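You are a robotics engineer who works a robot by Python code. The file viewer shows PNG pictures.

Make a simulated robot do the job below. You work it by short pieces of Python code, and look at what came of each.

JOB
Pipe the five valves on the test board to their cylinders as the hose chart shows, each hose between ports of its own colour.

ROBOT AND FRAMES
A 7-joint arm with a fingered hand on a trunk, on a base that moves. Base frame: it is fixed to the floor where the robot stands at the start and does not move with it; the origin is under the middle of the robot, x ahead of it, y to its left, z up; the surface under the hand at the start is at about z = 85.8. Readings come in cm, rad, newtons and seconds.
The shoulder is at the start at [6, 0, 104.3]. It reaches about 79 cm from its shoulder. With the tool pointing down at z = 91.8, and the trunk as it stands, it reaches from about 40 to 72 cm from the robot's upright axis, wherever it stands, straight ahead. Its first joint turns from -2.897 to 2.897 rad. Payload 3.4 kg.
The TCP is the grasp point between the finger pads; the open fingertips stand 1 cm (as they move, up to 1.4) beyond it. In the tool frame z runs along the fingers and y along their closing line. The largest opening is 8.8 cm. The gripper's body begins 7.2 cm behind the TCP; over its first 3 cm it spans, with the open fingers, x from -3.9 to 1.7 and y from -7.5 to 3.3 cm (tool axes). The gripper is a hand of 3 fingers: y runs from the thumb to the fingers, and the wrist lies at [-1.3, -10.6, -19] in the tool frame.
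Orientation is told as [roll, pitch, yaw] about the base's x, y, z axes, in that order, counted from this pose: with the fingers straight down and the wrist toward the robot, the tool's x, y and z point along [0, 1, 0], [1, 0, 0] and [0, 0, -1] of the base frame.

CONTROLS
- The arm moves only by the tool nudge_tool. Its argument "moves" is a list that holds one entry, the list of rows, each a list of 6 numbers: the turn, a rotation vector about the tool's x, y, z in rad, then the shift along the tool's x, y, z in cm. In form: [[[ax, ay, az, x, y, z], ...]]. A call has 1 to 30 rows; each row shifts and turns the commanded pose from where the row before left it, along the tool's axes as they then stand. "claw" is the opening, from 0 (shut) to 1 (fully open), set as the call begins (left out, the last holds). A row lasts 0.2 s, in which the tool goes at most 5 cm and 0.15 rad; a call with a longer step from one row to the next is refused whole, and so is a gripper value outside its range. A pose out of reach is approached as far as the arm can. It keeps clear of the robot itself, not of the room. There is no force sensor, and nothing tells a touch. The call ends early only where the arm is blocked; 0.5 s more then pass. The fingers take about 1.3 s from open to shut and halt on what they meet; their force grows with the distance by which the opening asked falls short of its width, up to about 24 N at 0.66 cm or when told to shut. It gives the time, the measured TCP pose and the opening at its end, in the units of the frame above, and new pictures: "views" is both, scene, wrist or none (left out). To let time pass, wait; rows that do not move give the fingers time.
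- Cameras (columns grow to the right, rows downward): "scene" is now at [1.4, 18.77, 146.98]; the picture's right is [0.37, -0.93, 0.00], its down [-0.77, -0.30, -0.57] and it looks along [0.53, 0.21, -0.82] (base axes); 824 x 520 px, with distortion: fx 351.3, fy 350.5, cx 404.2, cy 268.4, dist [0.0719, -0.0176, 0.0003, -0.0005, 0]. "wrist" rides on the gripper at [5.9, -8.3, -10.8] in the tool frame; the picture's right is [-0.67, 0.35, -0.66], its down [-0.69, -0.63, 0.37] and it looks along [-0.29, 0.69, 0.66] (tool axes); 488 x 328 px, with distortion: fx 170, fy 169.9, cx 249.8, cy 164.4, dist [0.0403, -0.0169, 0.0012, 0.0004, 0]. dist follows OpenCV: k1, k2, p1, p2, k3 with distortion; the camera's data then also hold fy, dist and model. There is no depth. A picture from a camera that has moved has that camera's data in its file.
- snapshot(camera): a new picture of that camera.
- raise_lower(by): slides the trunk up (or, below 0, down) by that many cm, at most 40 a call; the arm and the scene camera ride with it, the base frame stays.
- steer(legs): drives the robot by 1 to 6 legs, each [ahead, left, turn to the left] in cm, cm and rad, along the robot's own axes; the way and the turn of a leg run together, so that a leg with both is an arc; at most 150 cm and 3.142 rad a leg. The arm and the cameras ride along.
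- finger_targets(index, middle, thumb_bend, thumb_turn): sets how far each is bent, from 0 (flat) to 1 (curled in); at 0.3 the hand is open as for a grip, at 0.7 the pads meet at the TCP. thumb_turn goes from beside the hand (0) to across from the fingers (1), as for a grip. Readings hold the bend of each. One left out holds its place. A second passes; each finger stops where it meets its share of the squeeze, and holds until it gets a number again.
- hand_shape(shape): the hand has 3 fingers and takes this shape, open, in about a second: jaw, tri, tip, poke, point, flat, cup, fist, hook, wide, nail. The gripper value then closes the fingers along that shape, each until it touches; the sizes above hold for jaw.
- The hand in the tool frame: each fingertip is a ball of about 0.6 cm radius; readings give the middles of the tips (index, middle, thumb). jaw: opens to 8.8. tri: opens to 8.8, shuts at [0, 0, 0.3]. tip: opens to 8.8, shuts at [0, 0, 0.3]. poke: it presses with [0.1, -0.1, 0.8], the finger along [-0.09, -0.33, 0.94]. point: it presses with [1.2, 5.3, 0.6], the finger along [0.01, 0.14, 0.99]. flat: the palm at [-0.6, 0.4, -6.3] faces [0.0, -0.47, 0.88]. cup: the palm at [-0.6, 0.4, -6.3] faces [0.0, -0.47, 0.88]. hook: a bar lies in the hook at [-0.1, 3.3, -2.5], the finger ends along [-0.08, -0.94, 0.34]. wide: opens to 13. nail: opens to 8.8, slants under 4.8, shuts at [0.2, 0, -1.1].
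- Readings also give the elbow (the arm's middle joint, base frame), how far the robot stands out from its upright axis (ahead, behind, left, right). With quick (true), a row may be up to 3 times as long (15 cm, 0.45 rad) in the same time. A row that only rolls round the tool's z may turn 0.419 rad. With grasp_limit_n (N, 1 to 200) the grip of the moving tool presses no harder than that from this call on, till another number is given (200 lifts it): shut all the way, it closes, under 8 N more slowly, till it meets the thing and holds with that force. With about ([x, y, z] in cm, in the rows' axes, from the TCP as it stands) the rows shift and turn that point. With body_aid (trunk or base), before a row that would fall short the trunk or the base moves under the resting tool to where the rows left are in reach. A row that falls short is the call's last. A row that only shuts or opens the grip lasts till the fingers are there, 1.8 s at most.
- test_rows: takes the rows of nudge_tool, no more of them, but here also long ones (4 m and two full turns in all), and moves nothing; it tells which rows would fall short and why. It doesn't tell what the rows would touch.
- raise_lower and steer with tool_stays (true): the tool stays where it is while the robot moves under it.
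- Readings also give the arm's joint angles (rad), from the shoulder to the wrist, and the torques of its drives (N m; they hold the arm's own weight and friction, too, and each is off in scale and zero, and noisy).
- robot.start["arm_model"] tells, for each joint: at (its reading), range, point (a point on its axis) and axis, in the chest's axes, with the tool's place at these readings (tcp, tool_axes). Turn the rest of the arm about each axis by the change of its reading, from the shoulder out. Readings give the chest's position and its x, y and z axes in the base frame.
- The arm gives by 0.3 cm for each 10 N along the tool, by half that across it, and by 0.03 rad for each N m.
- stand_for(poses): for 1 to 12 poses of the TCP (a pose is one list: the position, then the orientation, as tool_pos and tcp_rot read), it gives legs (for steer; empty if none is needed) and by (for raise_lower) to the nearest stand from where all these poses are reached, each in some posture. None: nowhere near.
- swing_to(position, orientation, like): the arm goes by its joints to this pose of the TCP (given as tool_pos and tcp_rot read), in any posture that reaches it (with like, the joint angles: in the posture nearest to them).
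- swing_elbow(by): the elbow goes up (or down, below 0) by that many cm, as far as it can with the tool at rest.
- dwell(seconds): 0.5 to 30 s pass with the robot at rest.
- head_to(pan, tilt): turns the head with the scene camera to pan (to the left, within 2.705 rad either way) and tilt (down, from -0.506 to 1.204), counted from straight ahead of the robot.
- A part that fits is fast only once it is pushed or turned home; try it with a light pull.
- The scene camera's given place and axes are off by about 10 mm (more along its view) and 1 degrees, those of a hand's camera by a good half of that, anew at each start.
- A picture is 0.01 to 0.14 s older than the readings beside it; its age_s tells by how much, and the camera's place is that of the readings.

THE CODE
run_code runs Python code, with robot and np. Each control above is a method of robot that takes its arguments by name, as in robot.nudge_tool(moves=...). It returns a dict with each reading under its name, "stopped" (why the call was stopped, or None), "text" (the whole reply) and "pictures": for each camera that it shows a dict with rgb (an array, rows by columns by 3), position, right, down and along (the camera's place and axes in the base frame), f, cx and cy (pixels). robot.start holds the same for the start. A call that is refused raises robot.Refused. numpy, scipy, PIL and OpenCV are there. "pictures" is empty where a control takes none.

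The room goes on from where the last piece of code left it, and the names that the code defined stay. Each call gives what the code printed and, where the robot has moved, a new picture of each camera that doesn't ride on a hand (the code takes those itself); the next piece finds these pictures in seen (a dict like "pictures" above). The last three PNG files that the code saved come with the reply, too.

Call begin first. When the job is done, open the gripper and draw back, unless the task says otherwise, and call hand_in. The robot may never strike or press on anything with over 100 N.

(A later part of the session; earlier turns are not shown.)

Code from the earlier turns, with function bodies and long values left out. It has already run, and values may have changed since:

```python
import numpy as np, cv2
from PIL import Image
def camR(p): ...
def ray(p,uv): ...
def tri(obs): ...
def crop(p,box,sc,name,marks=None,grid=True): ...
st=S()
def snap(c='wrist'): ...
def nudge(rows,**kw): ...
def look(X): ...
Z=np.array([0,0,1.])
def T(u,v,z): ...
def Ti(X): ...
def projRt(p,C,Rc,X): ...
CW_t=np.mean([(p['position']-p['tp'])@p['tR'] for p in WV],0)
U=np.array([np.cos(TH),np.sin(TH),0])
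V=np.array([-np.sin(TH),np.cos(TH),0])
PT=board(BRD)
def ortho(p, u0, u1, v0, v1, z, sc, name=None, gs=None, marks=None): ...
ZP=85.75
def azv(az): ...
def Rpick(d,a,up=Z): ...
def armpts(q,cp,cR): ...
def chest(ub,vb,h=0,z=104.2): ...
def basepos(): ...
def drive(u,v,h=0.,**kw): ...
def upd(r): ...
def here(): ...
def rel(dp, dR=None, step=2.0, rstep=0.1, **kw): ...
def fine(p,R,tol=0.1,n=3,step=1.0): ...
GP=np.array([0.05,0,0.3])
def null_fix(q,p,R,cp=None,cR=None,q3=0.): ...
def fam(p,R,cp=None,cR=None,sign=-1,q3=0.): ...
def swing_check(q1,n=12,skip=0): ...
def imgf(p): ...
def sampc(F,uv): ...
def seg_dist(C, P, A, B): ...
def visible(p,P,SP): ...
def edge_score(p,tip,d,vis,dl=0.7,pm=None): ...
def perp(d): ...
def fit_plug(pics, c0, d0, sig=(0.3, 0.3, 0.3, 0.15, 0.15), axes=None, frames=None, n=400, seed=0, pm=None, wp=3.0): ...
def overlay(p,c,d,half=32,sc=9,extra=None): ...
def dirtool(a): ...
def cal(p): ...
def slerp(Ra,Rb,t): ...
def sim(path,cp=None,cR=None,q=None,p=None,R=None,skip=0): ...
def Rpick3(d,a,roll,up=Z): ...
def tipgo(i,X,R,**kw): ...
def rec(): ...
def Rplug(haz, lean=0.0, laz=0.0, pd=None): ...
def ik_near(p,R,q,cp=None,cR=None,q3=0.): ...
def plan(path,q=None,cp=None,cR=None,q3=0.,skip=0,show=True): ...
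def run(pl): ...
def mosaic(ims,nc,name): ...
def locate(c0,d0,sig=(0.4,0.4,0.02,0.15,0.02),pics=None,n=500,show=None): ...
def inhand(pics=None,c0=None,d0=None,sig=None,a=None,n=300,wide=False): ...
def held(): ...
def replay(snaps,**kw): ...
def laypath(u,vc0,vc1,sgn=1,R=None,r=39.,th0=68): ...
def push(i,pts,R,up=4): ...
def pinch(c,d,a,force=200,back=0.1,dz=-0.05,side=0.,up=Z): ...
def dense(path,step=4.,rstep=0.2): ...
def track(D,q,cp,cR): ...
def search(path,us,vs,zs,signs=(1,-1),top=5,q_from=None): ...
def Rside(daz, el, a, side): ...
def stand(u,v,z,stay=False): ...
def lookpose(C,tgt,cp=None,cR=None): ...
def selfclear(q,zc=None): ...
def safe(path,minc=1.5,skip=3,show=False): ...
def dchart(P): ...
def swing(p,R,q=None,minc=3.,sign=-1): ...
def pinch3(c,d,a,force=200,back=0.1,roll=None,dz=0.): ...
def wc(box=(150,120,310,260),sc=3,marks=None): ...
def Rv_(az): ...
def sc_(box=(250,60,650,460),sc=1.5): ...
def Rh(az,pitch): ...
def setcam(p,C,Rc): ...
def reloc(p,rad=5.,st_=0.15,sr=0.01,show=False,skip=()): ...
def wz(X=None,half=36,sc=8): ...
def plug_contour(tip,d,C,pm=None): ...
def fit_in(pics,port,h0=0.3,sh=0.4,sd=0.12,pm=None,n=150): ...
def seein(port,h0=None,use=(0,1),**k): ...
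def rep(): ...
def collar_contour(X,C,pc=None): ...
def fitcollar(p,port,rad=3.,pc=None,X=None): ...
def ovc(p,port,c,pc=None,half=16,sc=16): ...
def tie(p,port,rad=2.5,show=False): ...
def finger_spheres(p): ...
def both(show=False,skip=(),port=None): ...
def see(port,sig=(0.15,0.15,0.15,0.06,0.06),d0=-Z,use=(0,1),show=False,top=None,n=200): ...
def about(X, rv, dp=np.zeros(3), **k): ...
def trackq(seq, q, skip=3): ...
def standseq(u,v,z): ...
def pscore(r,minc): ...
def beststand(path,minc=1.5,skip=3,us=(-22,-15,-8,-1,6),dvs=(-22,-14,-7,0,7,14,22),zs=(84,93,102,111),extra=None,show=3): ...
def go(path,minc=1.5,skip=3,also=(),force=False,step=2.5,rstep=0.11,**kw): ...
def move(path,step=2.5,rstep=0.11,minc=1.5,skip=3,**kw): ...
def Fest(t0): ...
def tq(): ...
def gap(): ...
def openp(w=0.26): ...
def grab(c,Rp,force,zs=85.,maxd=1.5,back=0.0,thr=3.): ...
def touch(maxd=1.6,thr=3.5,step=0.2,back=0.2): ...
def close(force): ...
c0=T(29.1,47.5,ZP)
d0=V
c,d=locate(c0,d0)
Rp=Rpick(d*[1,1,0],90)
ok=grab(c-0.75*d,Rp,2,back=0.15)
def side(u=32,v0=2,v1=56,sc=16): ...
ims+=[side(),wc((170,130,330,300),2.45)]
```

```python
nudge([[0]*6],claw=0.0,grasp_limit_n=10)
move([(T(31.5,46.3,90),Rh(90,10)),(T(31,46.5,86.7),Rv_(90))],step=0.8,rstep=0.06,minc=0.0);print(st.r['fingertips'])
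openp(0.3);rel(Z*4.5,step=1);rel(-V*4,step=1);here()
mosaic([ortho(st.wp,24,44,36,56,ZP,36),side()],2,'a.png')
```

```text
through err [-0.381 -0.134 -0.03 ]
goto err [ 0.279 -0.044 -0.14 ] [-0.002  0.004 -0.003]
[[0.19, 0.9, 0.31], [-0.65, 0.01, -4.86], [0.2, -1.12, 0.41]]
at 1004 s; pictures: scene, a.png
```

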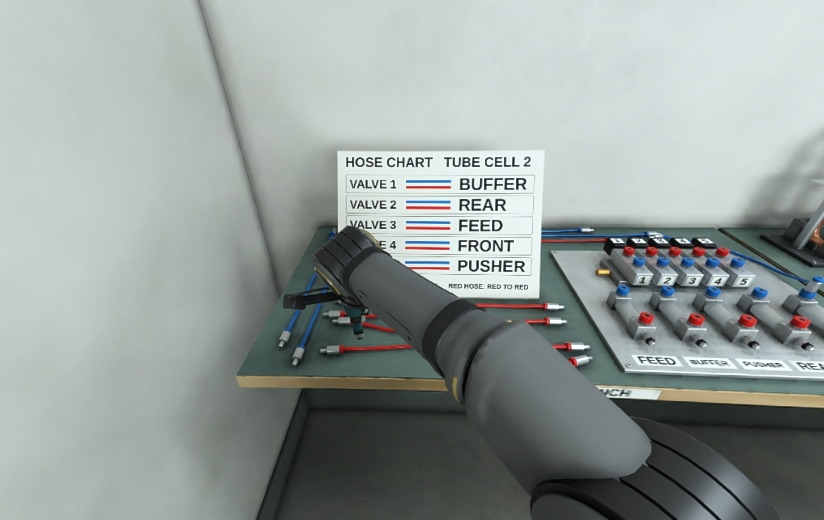

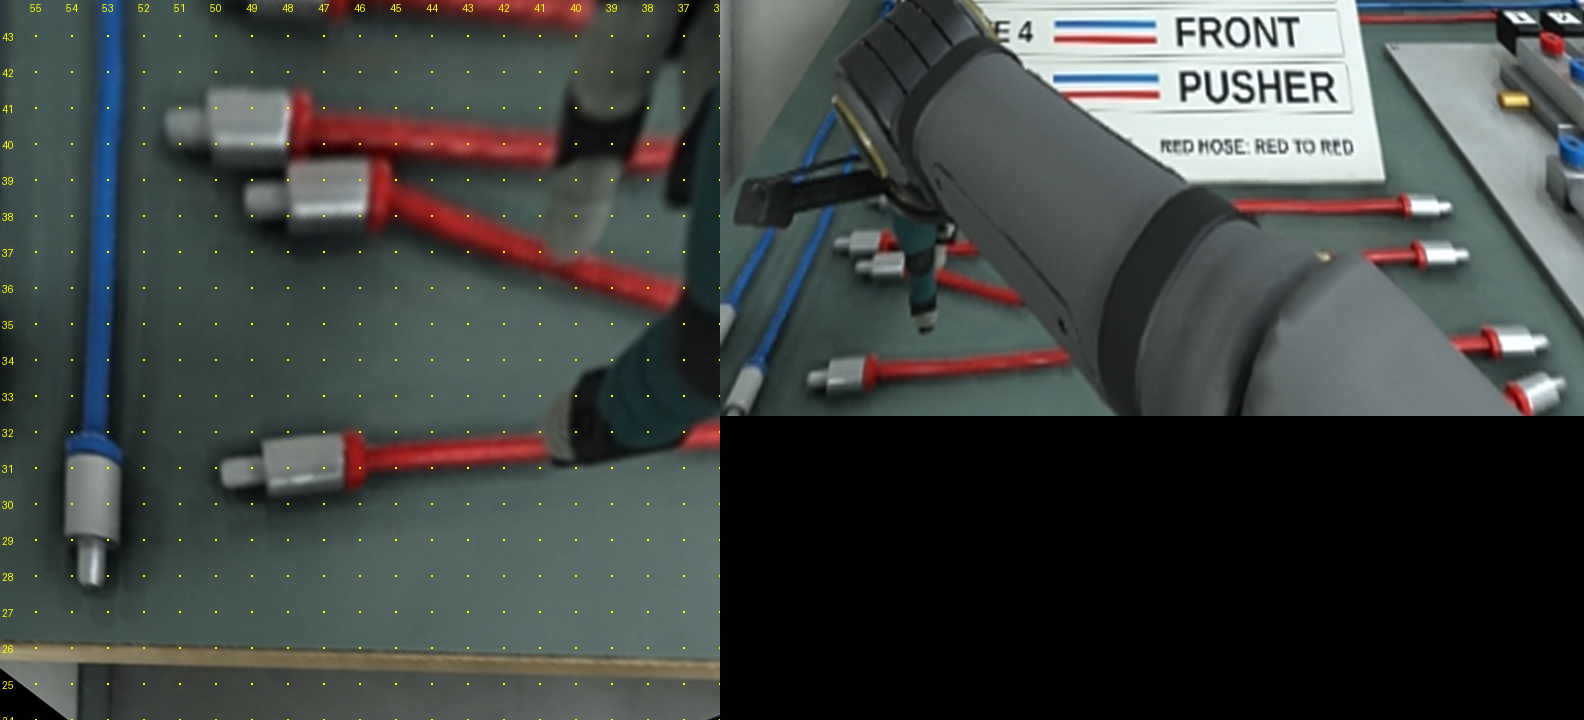

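```python
def los(q,cp,cR,X,skip=3):
    C=cp+cR@np.array([-3.5,16.5,42.5]);A=armpts(q,cp,cR)[skip:];d=X-C;L=np.linalg.norm(d);d/=L;w=A[:,:3]-C;t=np.clip(w@d,0,L)
    return (np.linalg.norm(w-t[:,None]*d,axis=1)-A[:,3]).min(),C
def wcam(p,R): return p+R@CW_t
def beststand(path,minc=1.5,skip=3,us=(-22,-15,-8,-1,6),dvs=(-22,-14,-7,0,7,14,22),zs=(84,93,102,111),view=None,show=3):
    D=dense([(st.p,st.R)]+list(path));b=basepos();vm=np.mean([Ti(p)[1] for p,_ in D[len(D)//2:]]);out=[]
    for u in us:
      for v in sorted(set(float(np.clip(round(vm+dv),-38,46)) for dv in dvs)):
        for z in zs:
            cp,cR=chest(u,v,0,z);ok=True
            for p_,R_ in (D[0],D[-1],D[len(D)//2]):
                w=p_+R_@np.array([-1.3,-14.2,-25.4])-(cp+cR@[6,0,0])
                if np.linalg.norm(w)>62: ok=False
            if not ok: continue
            r=trackq(standseq(u,v,z)+[(p_,R_,cp,cR) for p_,R_ in D[1:]],st.q,skip)
            if r is None: continue
            sc=pscore(r,minc)-0.004*np.linalg.norm([u-b[0],v-b[1],z-st.cp[2]]);info=''
            if view is not None:
                l,C=los(r[3][-1],cp,cR,view);a=(view-C);w=view-wcam(*D[-1]);ang=np.linalg.norm(np.cross(a,w))/np.linalg.norm(a)/np.linalg.norm(w)
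                sc+=np.clip(l,-1,2)*0.7+ang*1.0-np.linalg.norm(a)/60;info='los %.1f sin %.2f dist %.0f'%(l,ang,np.linalg.norm(a))
            out.append((round(sc,2),(u,v,z),round(r[0],2),round(r[1],2),r[2],r[3][-1].round(2),info))
    out.sort(key=lambda x:-x[0])
    for o in out[:show]: print(*o)
    return out
print(Ti(st.sp['position'])-Ti(st.cp))
move([(T(32,38,104),Rv_(90))]);stand(-16,18,100);drive(-12,-50+18);print(Ti(st.p))
go([(T(50,-24,106),Rv_(80)),(T(68,-34,100),Rv_(60)),(T(70.3,-37,91),Rv_(58))],also=[(T(73,-32.8,86),Rv_(58))],minc=0.2)
here();c,d=locate(T(73.8,-29.3,ZP),azv(100));mosaic([overlay(st.wp,c,d),ortho(st.wp,66,80,-40,-24,85.6,45)],2,'a.png');print(st.q)
```

```text
[ 3.101 15.61  46.752]
base [-12.356 -32.819  -0.007]
[ 34.972 -12.626 120.06 ]
1.81 (6, -38.0, 102) 0.56 0.68 (np.float64(2.167353188193716), 'self') [-0.27  0.92 -0.14  1.1  -0.51  0.71  1.09] 
base [  5.728 -38.117  -0.007]
through err [0.435 0.562 0.06 ]
through err [0.245 1.122 0.01 ]
through err [0.373 0.227 0.03 ]
plug [ 73.88 -29.15  85.74] az 107 el -0 sc 6.9
[-0.175  0.679 -0.091  1.323 -0.508  0.665  0.958]
at 1025 s; pictures: scene, a.png
```

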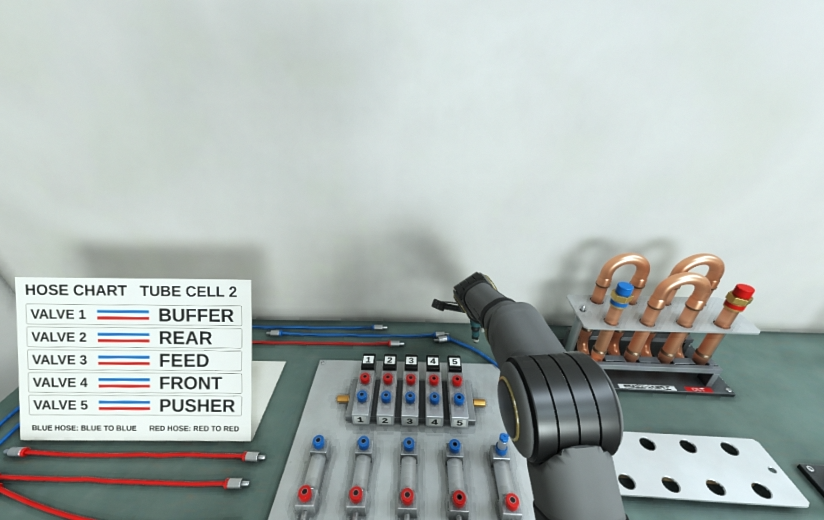

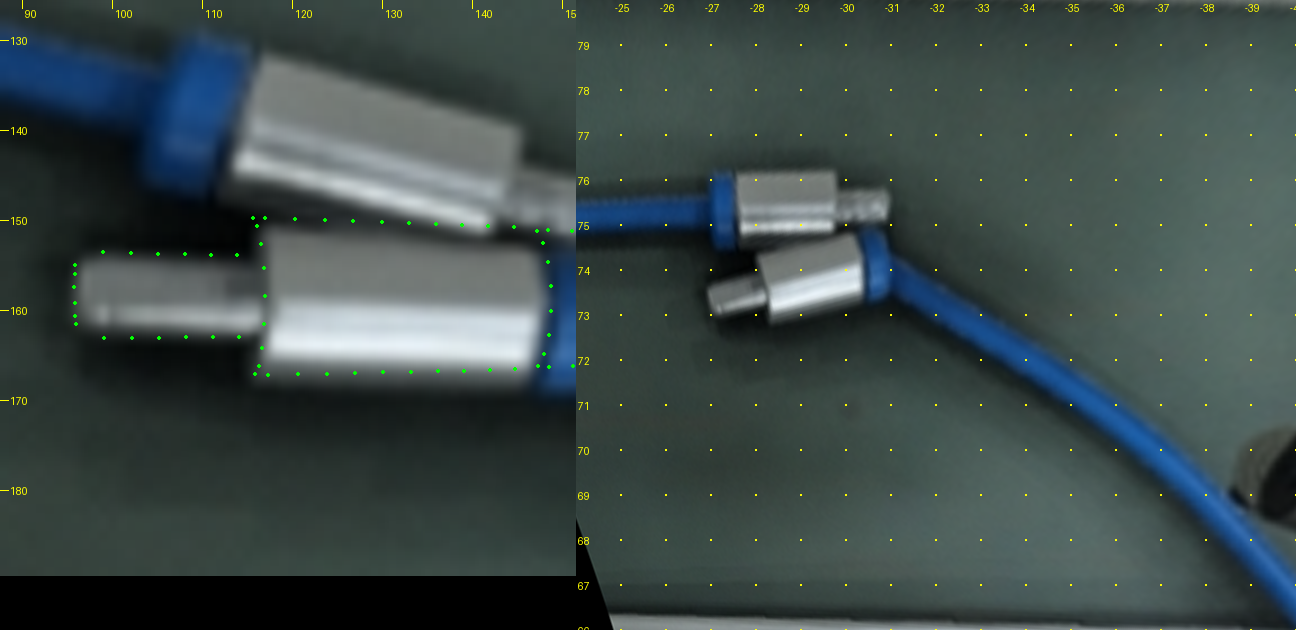

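```python
s=snap('scene');print(st.cR.T@(np.array(s['position'])-st.cp),st.r['head pan, tilt'])
openp(0.2);Rp=Rv_(60)
ok=grab(T(73.15,-32.55,0),Rp,6)
ims=[wc((170,130,300,250),4.5)]
if ok:
    rel(Z*1.0,step=0.4);rel(T(-1,0,2),step=0.6);ims.append(wc((170,130,300,250),4.5));print(st.r['fingertips'])
    rel(T(-1,0,4),step=0.8);ims.append(wc((170,130,300,250),4.5));print(st.r['fingertips'])
mosaic(ims,3,'a.png');print(st.q)
```

```text
[ 4.216 16.419 46.312] [0.051, 0.583]
goto err [-0.367  0.165 -0.07 ] [-0.003  0.005 -0.   ]
touch at z 85.75 F 6.5
err [-0.01 -0.07 -0.15]
gap 1.33 [[0.11, 0.71, 0.5], [-0.71, -0.4, -4.82], [-0.01, -0.62, 0.32]]
[[0.14, 0.68, 0.39], [-0.69, -0.18, -4.89], [0.01, -0.72, 0.3]]
[[0.14, 0.68, 0.39], [-0.69, -0.18, -4.89], [0.01, -0.72, 0.3]]
[-0.257  0.721 -0.094  1.203 -0.497  0.761  0.979]
at 1041 s; pictures: scene, a.png
```

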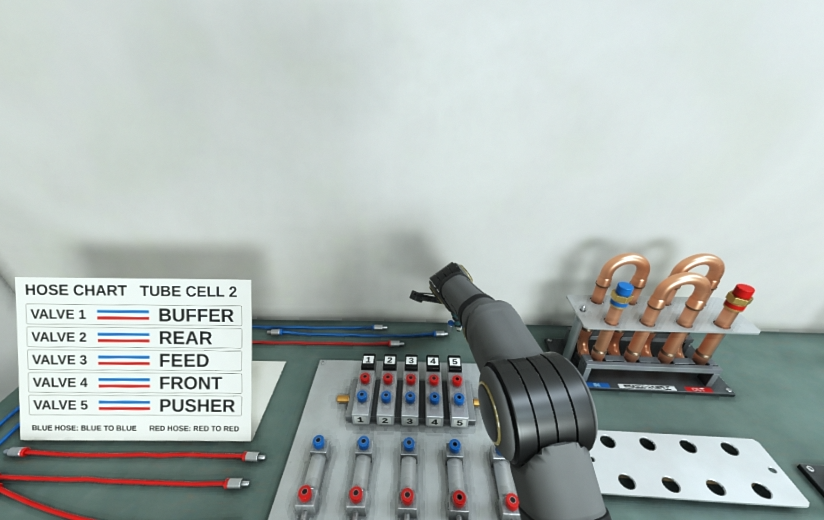

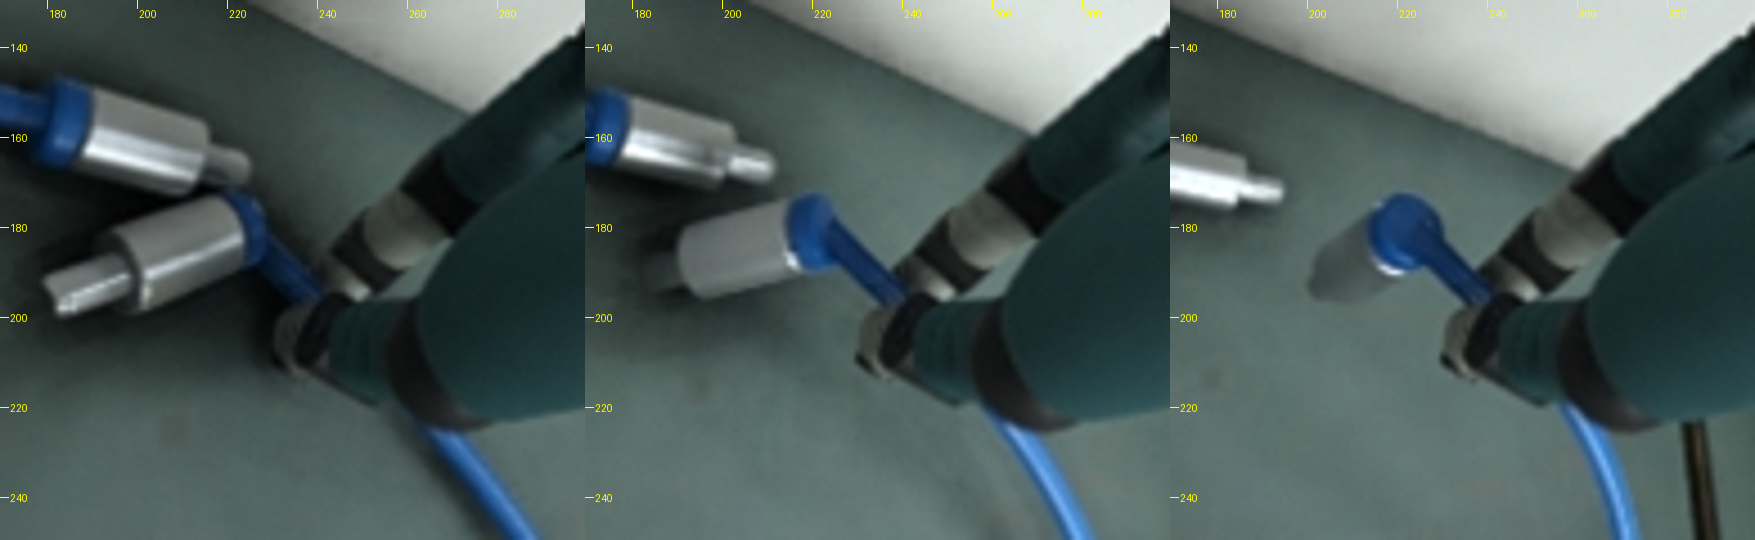

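```python
def los(q,cp,cR,X,skip=3):
    C=cp+cR@np.array([3,16.5,44.5]);A=armpts(q,cp,cR)[skip:];d=X-C;L=np.linalg.norm(d);d/=L;w=A[:,:3]-C;t=np.clip(w@d,0,L)
    return (np.linalg.norm(w-t[:,None]*d,axis=1)-A[:,3]).min(),C
nudge([[0]*6],claw=0.0,grasp_limit_n=10)
move([(T(66,-31,101),Rv_(85))],step=1,rstep=0.07);print(gap())
for az,p in ((110,25),(130,25),(150,25)):
    R=Rh(az,p);X=PT['v4b']-azv(az)*1.8+Z*3;print(az,p)
    beststand([(X+Z*6,R),(X,R)],view=PT['v4b']+Z*1,show=2,minc=0.5)
```

```text
1.2999999999999998
110 25
1.48 (6, -35.0, 84) 0.27 0.7 (5.5, 'valves', 3) [-0.04 -0.17  0.26  1.77 -0.37  0.87 -0.04] los 0.9 sin 0.19 dist 57
1.47 (6, -6.0, 102) 0.52 0.33 (5.5, 'valves', 3) [ 1.11  0.15  0.55  2.05  0.7   0.33 -1.68] los 1.6 sin 0.22 dist 78
130 25
2.44 (6, -21.0, 93) 0.51 0.63 (np.float64(4.964555577147933), 'self') [ 0.56 -0.16  0.27  2.05  0.63  0.63 -1.53] los 2.7 sin 0.30 dist 66
2.43 (6, -14.0, 93) 0.6 0.68 (5.5, 'valves', 3) [ 0.86 -0.06  0.37  1.95  0.73  0.74 -1.75] los 4.1 sin 0.38 dist 68
150 25
2.67 (6, -20.0, 93) 0.63 0.68 (5.5, 'valves', 3) [ 0.78 -0.04  0.38  1.93  0.8   0.91 -2.  ] los 4.0 sin 0.54 dist 66
2.66 (6, -27.0, 93) 0.56 0.68 (5.5, 'valves', 3) [ 0.49 -0.11  0.29  2.01  0.77  0.78 -1.82] los 4.0 sin 0.45 dist 64
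at 1048 s; pictures: scene
```

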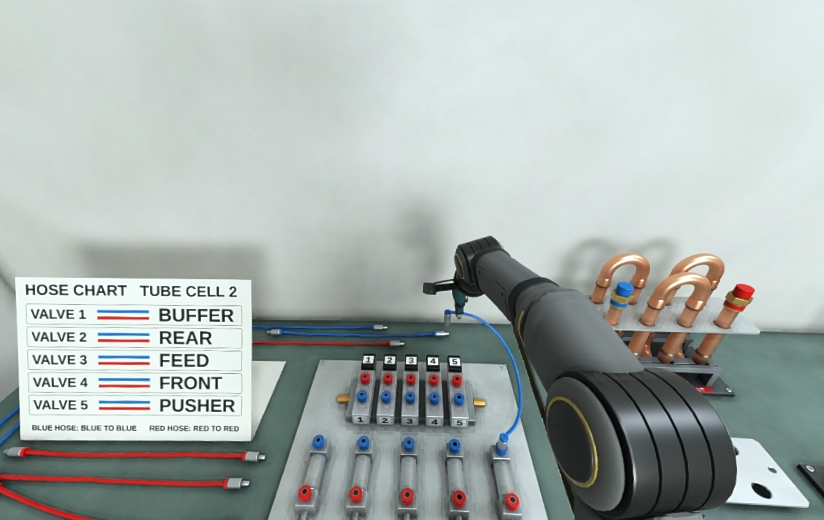

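```python
for az,p in ((20,10),(45,15),(70,10),(90,5),(150,10),(165,20),(175,25)):
    R=Rh(az,p);X=PT['v4b']-azv(az)*1.8+Z*3;print(az,p)
    beststand([(X+Z*6,R),(X,R)],view=PT['v4b']+Z*1,show=2,minc=0.5,dvs=(-12,-6,0,7,14,22,30))
```

```text
20 10
0.94 (6, -38.0, 102) 0.43 0.71 (5.6, 'valves', 3) [-0.57  0.42 -0.04  1.62 -0.59  1.44  1.88] los -2.1 sin 0.85 dist 69
0.93 (6, -27.0, 93) 0.38 0.68 (5.6, 'valves', 3) [-0.22  0.16  0.08  1.67 -0.67  1.48  1.58] los -1.2 sin 0.82 dist 64
45 15
0.95 (6, -38.0, 93) 0.41 0.72 (5.6, 'valves', 3) [-0.47  0.22  0.09  1.6  -0.71  1.45  1.39] los -2.2 sin 0.78 dist 62
0.9 (6, -34.0, 93) 0.49 0.69 (5.6, 'valves', 3) [-0.35  0.15  0.12  1.69 -0.72  1.38  1.34] los -1.8 sin 0.75 dist 63
70 10
2.34 (6, -14.0, 93) 0.6 0.66 (5.6, 'valves', 3) [ 0.45 -0.11  0.17  1.97 -0.28  0.66  0.19] los 2.1 sin 0.30 dist 68
2.03 (6, -14.0, 102) 0.42 0.39 (5.6, 'valves', 3) [ 0.39  0.01  0.13  2.15 -0.53  0.39  0.46] los 1.9 sin 0.25 dist 75
90 5
2.55 (6, -38.0, 93) 0.6 0.72 (5.6, 'valves', 3) [-0.1  -0.11  0.23  1.96 -0.37  0.72  0.52] los 2.0 sin 0.30 dist 62
2.46 (6, -34.0, 93) 0.56 0.68 (5.6, 'valves', 3) [ 0.04 -0.15  0.23  2.   -0.25  0.68  0.33] los 1.9 sin 0.25 dist 63
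150 10
2.71 (6, -27.0, 93) 0.77 0.68 (5.6, 'valves', 3) [ 0.62  0.06  0.41  1.79  0.64  1.02 -1.59] los 5.3 sin 0.51 dist 64
2.71 (6, -20.0, 93) 0.73 0.68 (5.6, 'valves', 3) [ 0.84  0.15  0.48  1.7   0.61  1.12 -1.7 ] los 5.2 sin 0.59 dist 66
165 20
2.82 (6, -27.0, 93) 0.73 0.68 (5.6, 'valves', 3) [ 0.65  0.04  0.42  1.83  0.74  1.04 -1.97] los 4.2 sin 0.62 dist 64
2.81 (6, -20.0, 93) 0.71 0.68 (5.6, 'valves', 3) [ 0.89  0.14  0.51  1.73  0.69  1.15 -2.07] los 4.2 sin 0.69 dist 66
175 25
2.9 (6, -27.0, 93) 0.73 0.68 (5.5, 'valves', 3) [ 0.68  0.06  0.44  1.83  0.78  1.1  -2.2 ] los 3.5 sin 0.70 dist 64
2.89 (6, -20.0, 93) 0.66 0.68 (5.5, 'valves', 3) [ 0.93  0.17  0.54  1.72  0.72  1.2  -2.28] los 3.6 sin 0.77 dist 66
at 1048 s; pictures: none, as the robot has not moved
```

```python
port='v4b';R=Rh(160,22);X=PT[port]-azv(160)*1.8+Z*3
move([(T(60,-30,104),Rv_(115))],step=1,rstep=0.07)
stand(6,-21,93,stay=True)
move([(X+Z*7,Rh(150,15)),(X+Z*3,R)],step=0.8,rstep=0.06);print(gap(),st.q)
look(PT[port]);W,S=both(True)
mosaic([crop(W,(150,120,310,280),5,None),crop(S,(330,190,490,350),5,None)],2,'a.png')
```

```text
through err [ 0.078 -0.462  0.13 ]
base [  6.164 -20.948  -0.006]
1.2999999999999998 [ 0.75   0.044  0.365  1.745  0.731  1.154 -2.028]
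reloc ['c1b', 'c2b', 'c3b', 'c4b', 'v2b', 'v3b', 'v5b', 'v2r', 'v3r', 'v4r', 'v5r'] dt [ 0.1  -0.17 -0.03] dr [-0.009 -0.001  0.021] res 0.36
reloc ['c1b', 'c2b', 'c3b', 'c4b', 'c1r', 'c2r', 'c3r', 'c4r', 'v1b', 'v2b', 'v3b', 'v4b', 'v5b', 'v1r', 'v2r', 'v3r', 'v4r'] dt [ 0.07 -0.04  0.02] dr [0. 0. 0.] res 0.33
at 1065 s; pictures: scene, a.png
```

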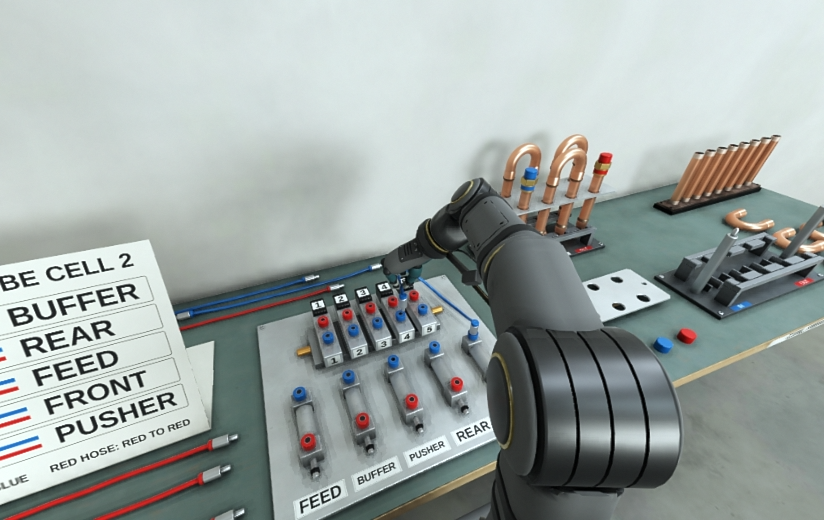

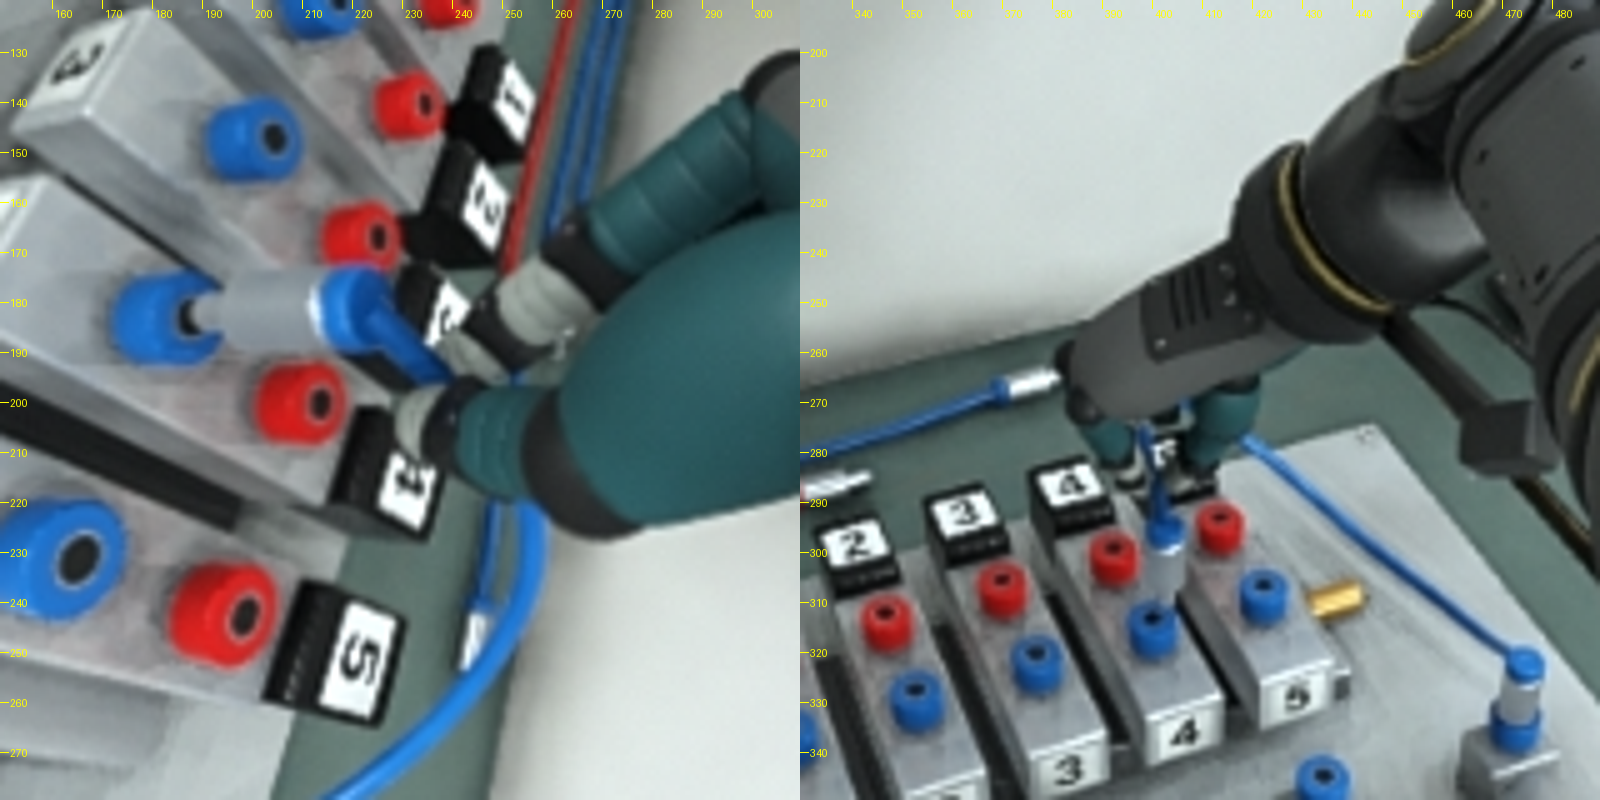

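```python
def seed(uvW,uvS=None):
    W,S=st.W,st.S
    if uvS is not None: top,_=tri([(W,uvW),(S,uvS)]);print(_)
    else:
        o,d=ray(W,uvW);y=st.fR[:,1];top=o+d*((st.fp+0.1*y-o)@y)/(d@y)
    st.top=st.fR.T@(top-st.fp);print('tool top',st.top.round(2))
def align(port,z,n=3,tol=0.07,d0=None,wait=0.7):
    for i in range(n):
        e=see(port,d0=-Z if d0 is None else d0)
        if np.linalg.norm(e[:2])<tol and abs(e[2]-z)<0.15: break
        rel(-e*[0.9,0.9,1]+Z*z,step=0.4);upd(robot.dwell(seconds=wait))
    else: e=see(port,d0=-Z if d0 is None else d0)
    return e
seed((222.5,180.5),(402.5,294.5))
e=align(port,0.35);mosaic(st.ims,2,'a.png')
```

```text
[array([0.6, 0.2]), array([0.1, 0.3])]
tool top [ 2.38 -0.23 -0.02]
tip-port [-0.64 -0.29  1.15] top-port [-0.5  -0.24  5.02] d [-0.04 -0.01 -1.  ] sc 6.0 tool top [ 2.27 -0.12  0.11]
tip-port [-0.21 -0.13  0.49] top-port [-0.08 -0.11  4.36] d [-0.03 -0.   -1.  ] sc 6.2 tool top [ 2.38 -0.2  -0.12]
tip-port [0.01 0.04 0.25] top-port [0.09 0.05 4.12] d [-0.02 -0.   -1.  ] sc 5.9 tool top [ 2.38 -0.19 -0.08]
at 1070 s; pictures: scene, a.png
```

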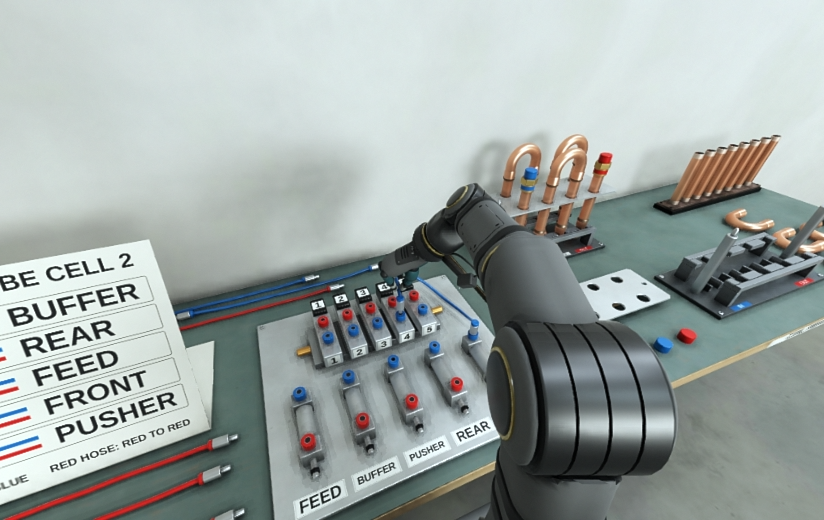

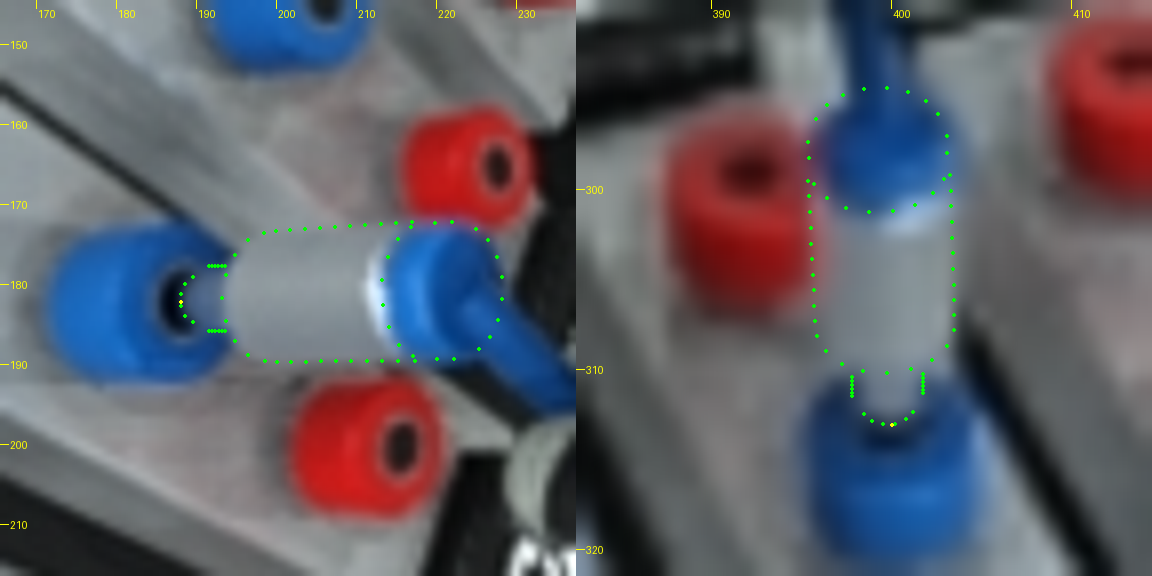

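```python
def seein(port,h0=None,use=(0,1),**k):
    W,S=both(skip=(port,),port=port);h0=getattr(st,'h',0.3) if h0 is None else h0
    tip,d,h,sc=fit_in([[W,S][i] for i in use],port,h0,**k);st.h=h;st.d=d;top=tip-d*3.87;c=tip-2.3*d;st.c=c;st.top=st.fR.T@(top-st.fp)
    print('depth %.2f'%h,'top off',Ti(top-PT[port])[:2].round(2),'tool top',st.top.round(2),'tcp',Ti(st.fp).round(2),'gap %.2f'%gap(),'sc %.0f'%sc)
    st.ims=[overlay(W,c,d,32,7,[PT[port]]),overlay(S,c,d,14,16,[PT[port]])]
    return (top-PT[port])*[1,1,0]
ims=[]
rel(-e*[0.7,0.7,1]-Z*0.3,step=0.15);seein(port,0.2,sh=0.2,sd=0.05);ims+=st.ims
for i in range(3):
    rel(-Z*0.45,step=0.2);e=seein(port,0.25,sh=0.2,sd=0.05);ims+=st.ims
mosaic(ims,4,'a.png')
```

```text
depth 0.10 top off [ 0.1 -0. ] tool top [ 2.4  -0.14 -0.13] tcp [ 54.58 -26.6   96.29] gap 1.30 sc 457
depth 0.23 top off [0.13 0.16] tool top [ 2.17 -0.08 -0.51] tcp [ 54.52 -26.48  95.73] gap 1.30 sc 470
depth 0.20 top off [0.24 0.18] tool top [ 1.95  0.09 -0.95] tcp [ 54.54 -26.6   95.25] gap 1.30 sc 476
depth 0.22 top off [0.21 0.19] tool top [ 1.71  0.15 -1.32] tcp [ 54.41 -26.62  94.81] gap 1.30 sc 476
at 1076 s; pictures: scene, a.png
```

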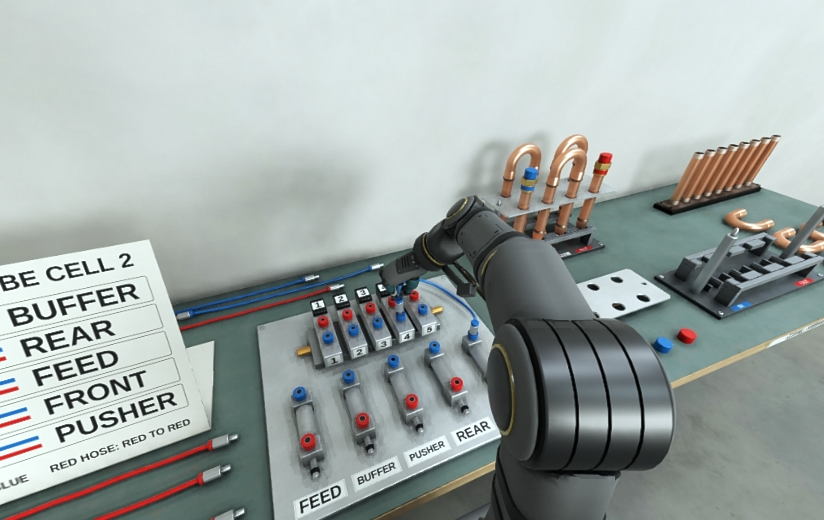

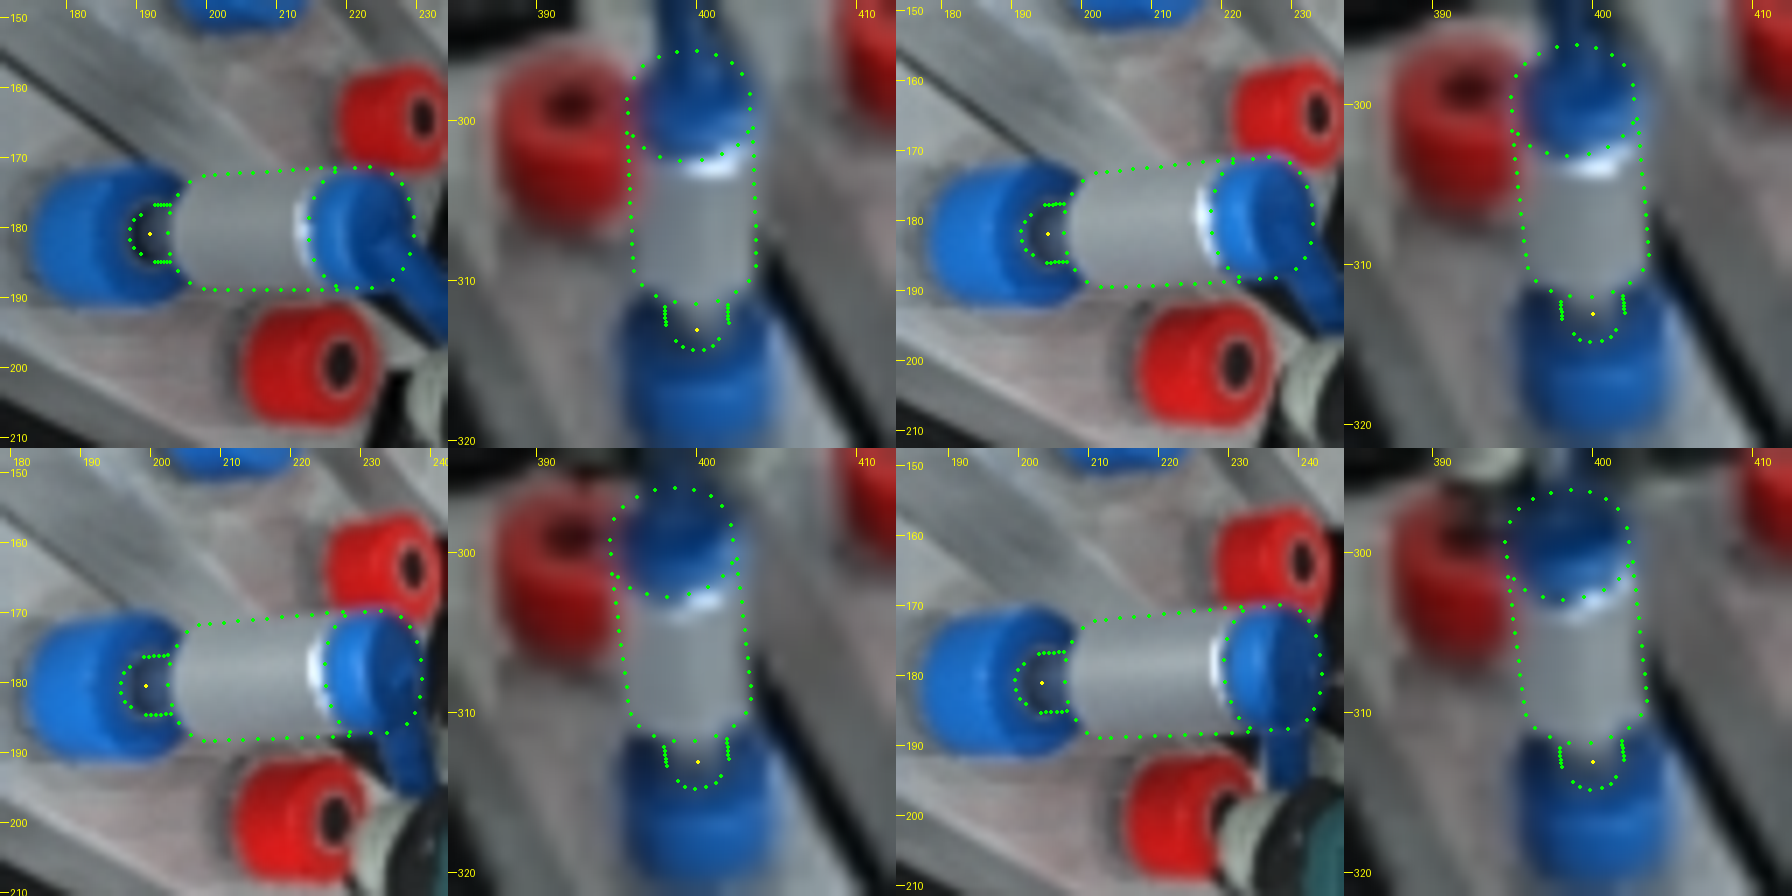

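```python
rel(-e*0.9,step=0.15);e=seein(port,0.22,sh=0.15,sd=0.05);ims=[wc((180,150,280,230),6)]
nudge([[0]*6],claw=0.1);ims.append(wc((180,150,280,230),6));print(gap())
upd(robot.dwell(seconds=1.0));ims.append(wc((180,150,280,230),6));print(gap())
e=seein(port,0.22,sh=0.15,sd=0.15);mosaic(ims+st.ims,3,'a.png')
```

```text
depth 0.26 top off [0.11 0.09] tool top [ 1.81  0.1  -1.34] tcp [ 54.42 -26.7   94.79] gap 1.30 sc 482
2.35
2.35
depth 0.26 top off [0.47 0.66] tool top [ 1.7   0.78 -1.22] tcp [ 54.42 -26.73  94.76] gap 2.35 sc 474
at 1079 s; pictures: scene, a.png
```

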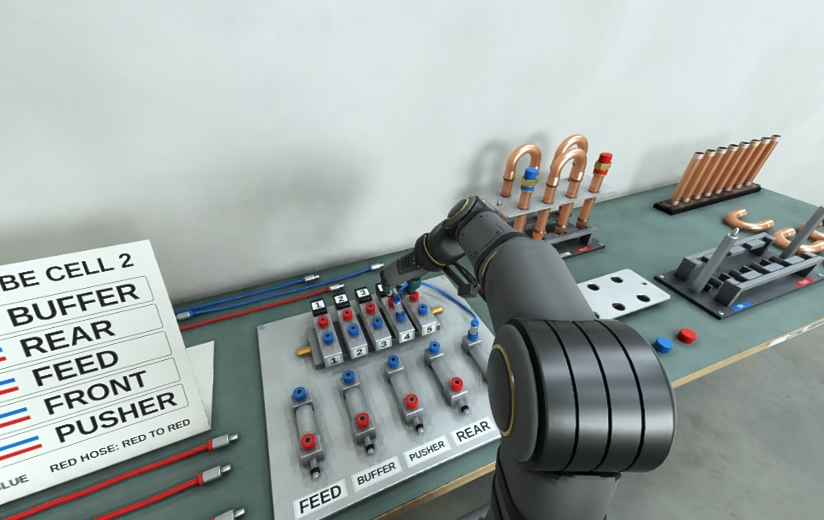

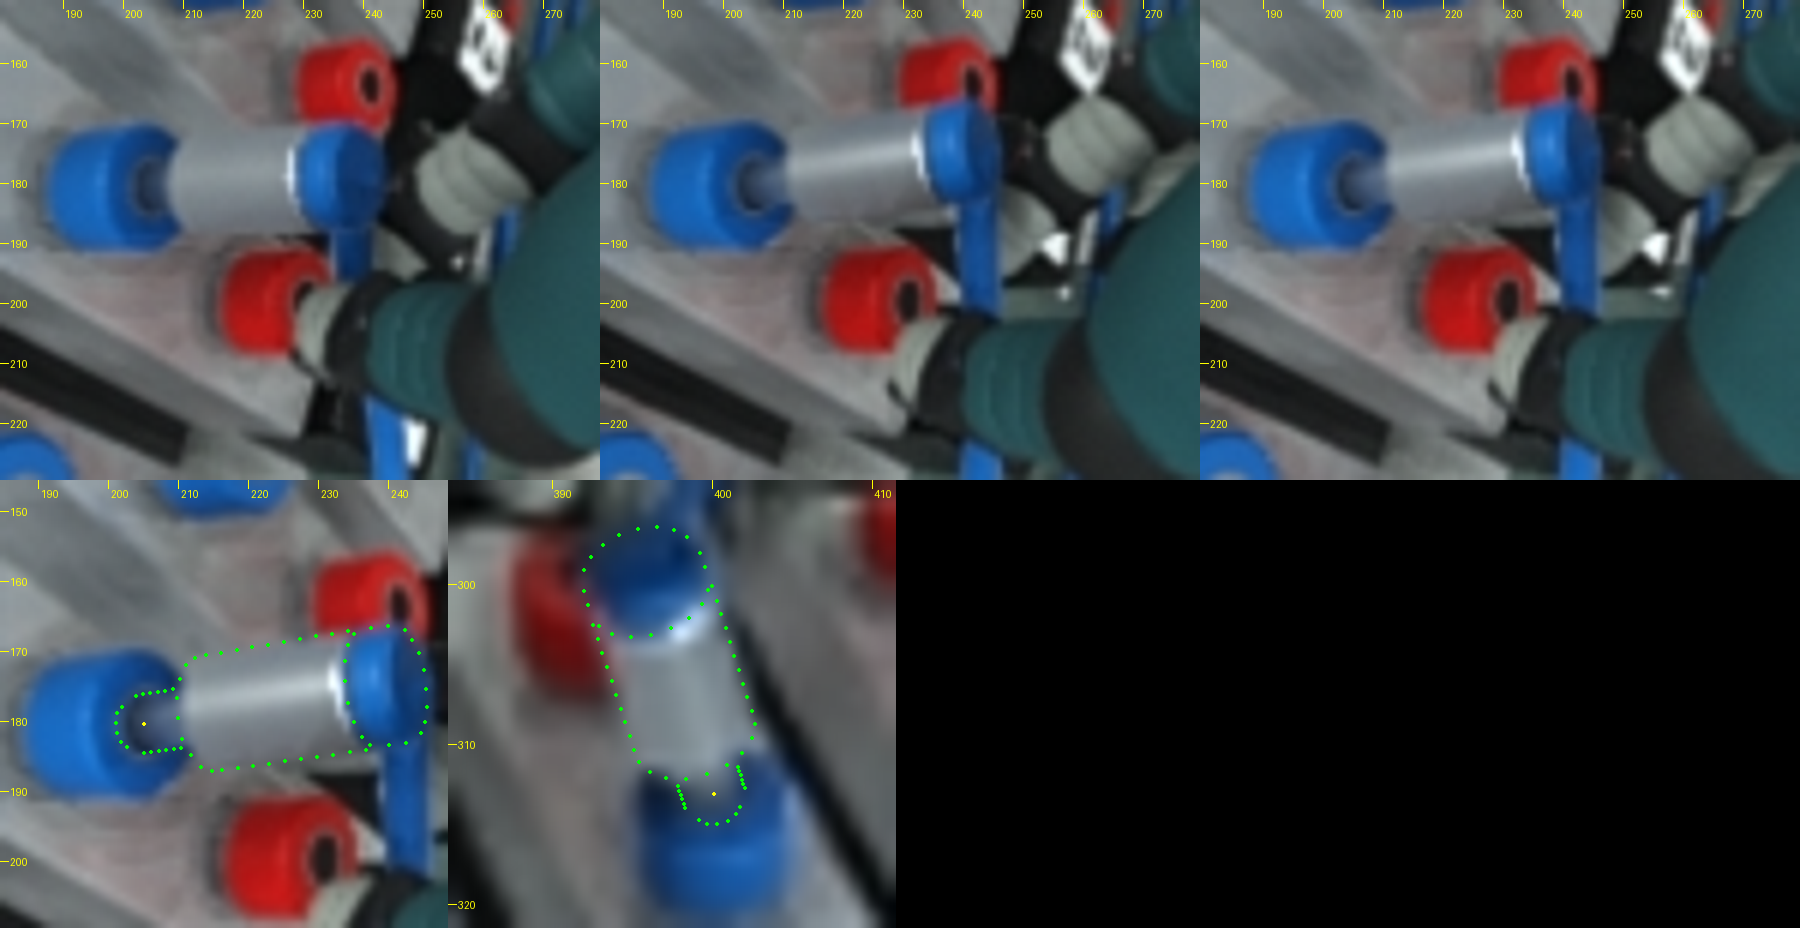

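```python
y=st.fR[:,1];ims=[]
rel(y*0.3,step=0.15);e=seein(port,0.22,sh=0.15,sd=0.2);ims+=st.ims
if np.linalg.norm(e)<0.98:
    nudge([[0]*6],claw=0.2);upd(robot.dwell(seconds=0.6));e=seein(port,0.22,sh=0.15,sd=0.2);ims+=st.ims
mosaic(ims+[wc((180,150,280,230),6)],3,'a.png')
```

```text
depth 0.21 top off [0.44 0.67] tool top [ 1.59  0.51 -1.26] tcp [ 54.41 -26.44  94.74] gap 2.35 sc 480
depth 0.21 top off [0.46 0.71] tool top [ 1.59  0.54 -1.25] tcp [ 54.41 -26.42  94.74] gap 2.81 sc 475
at 1081 s; pictures: scene, a.png
```

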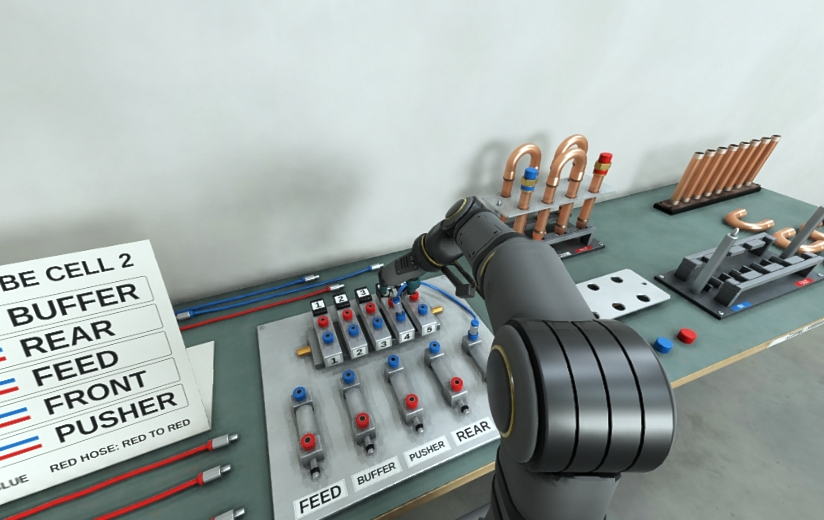

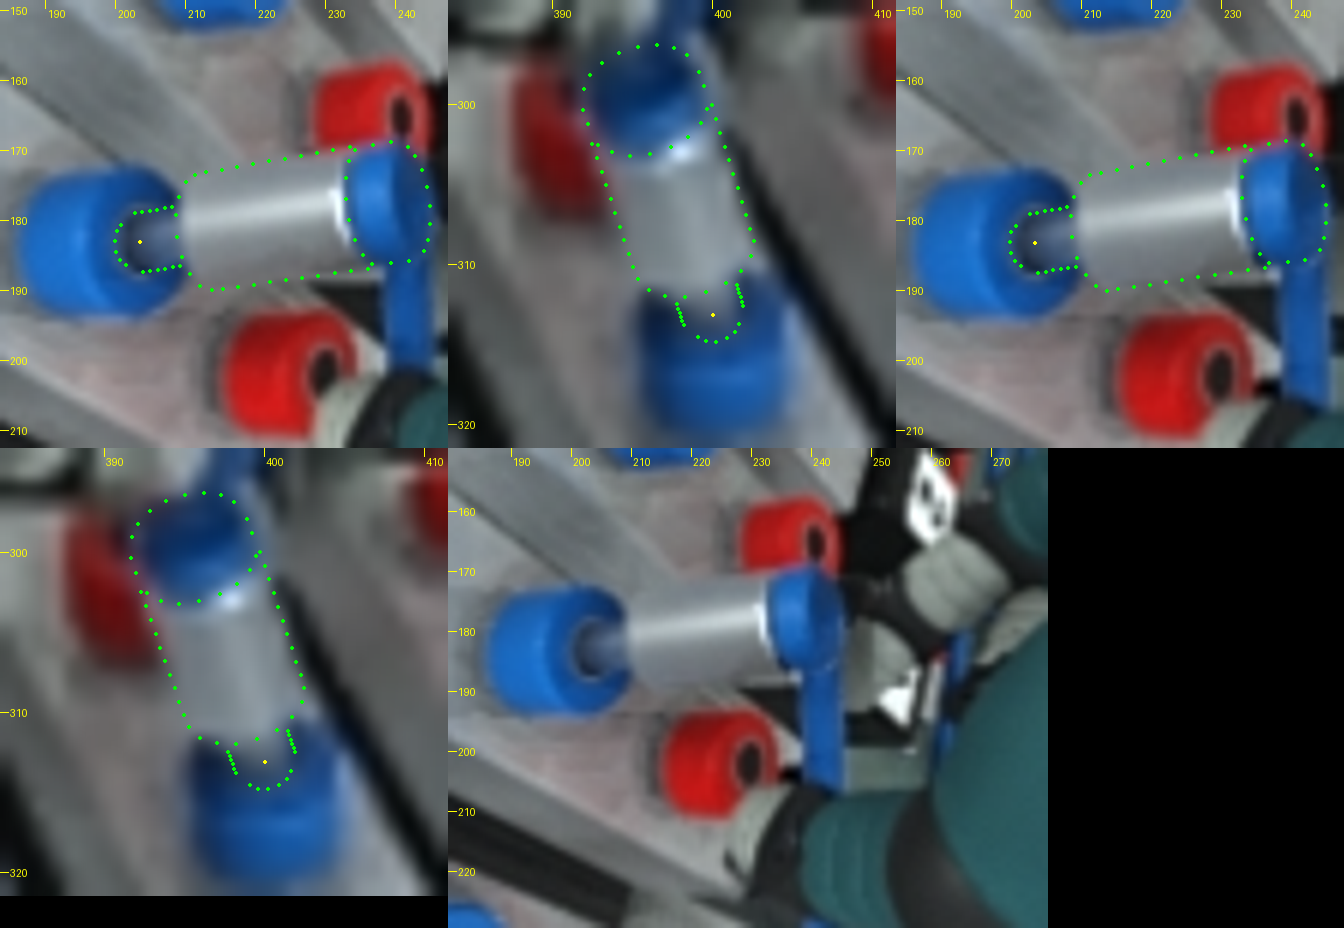

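```python
def regrasp(port,s=2.65,w=0.33,F=7):
    openp(w);y=st.fR[:,1]*[1,1,0];y/=np.linalg.norm(y)
    off=-st.d*(s-st.h);X=PT[port]+off-y*(off@y)*0.75
    bias=st.fp+st.fR@st.top-(st.c-1.57*st.d)
    P=st.fp+st.fR@GP;rel(X-P,step=0.4);here();rel(X-(st.fp+st.fR@GP),step=0.3)
    im=wc((190,150,290,230),6);g=close(F);print('gap %.2f'%g,st.r['fingertips']);return im
ims=[regrasp(port)]
e=seein(port,0.25,sh=0.15,sd=0.1);ims+=st.ims
rel(-e*0.72,step=0.15);e=seein(port,0.25,sh=0.15,sd=0.06);ims+=st.ims
mosaic(ims,3,'a.png')
```

```text
gap 0.69 [[0.28, 0.3, 0.28], [-0.63, -0.39, -4.68], [-0.05, -0.39, 0.14]]
depth 0.01 top off [-0.6  -0.49] tool top [-0.1  -0.77 -1.1 ] tcp [ 52.23 -25.86  94.47] gap 0.69 sc 242
depth 0.76 top off [-0.16  0.42] tool top [ 0.26 -0.27 -0.54] tcp [ 52.63 -25.46  94.42] gap 0.69 sc 279
at 1088 s; pictures: scene, a.png
```

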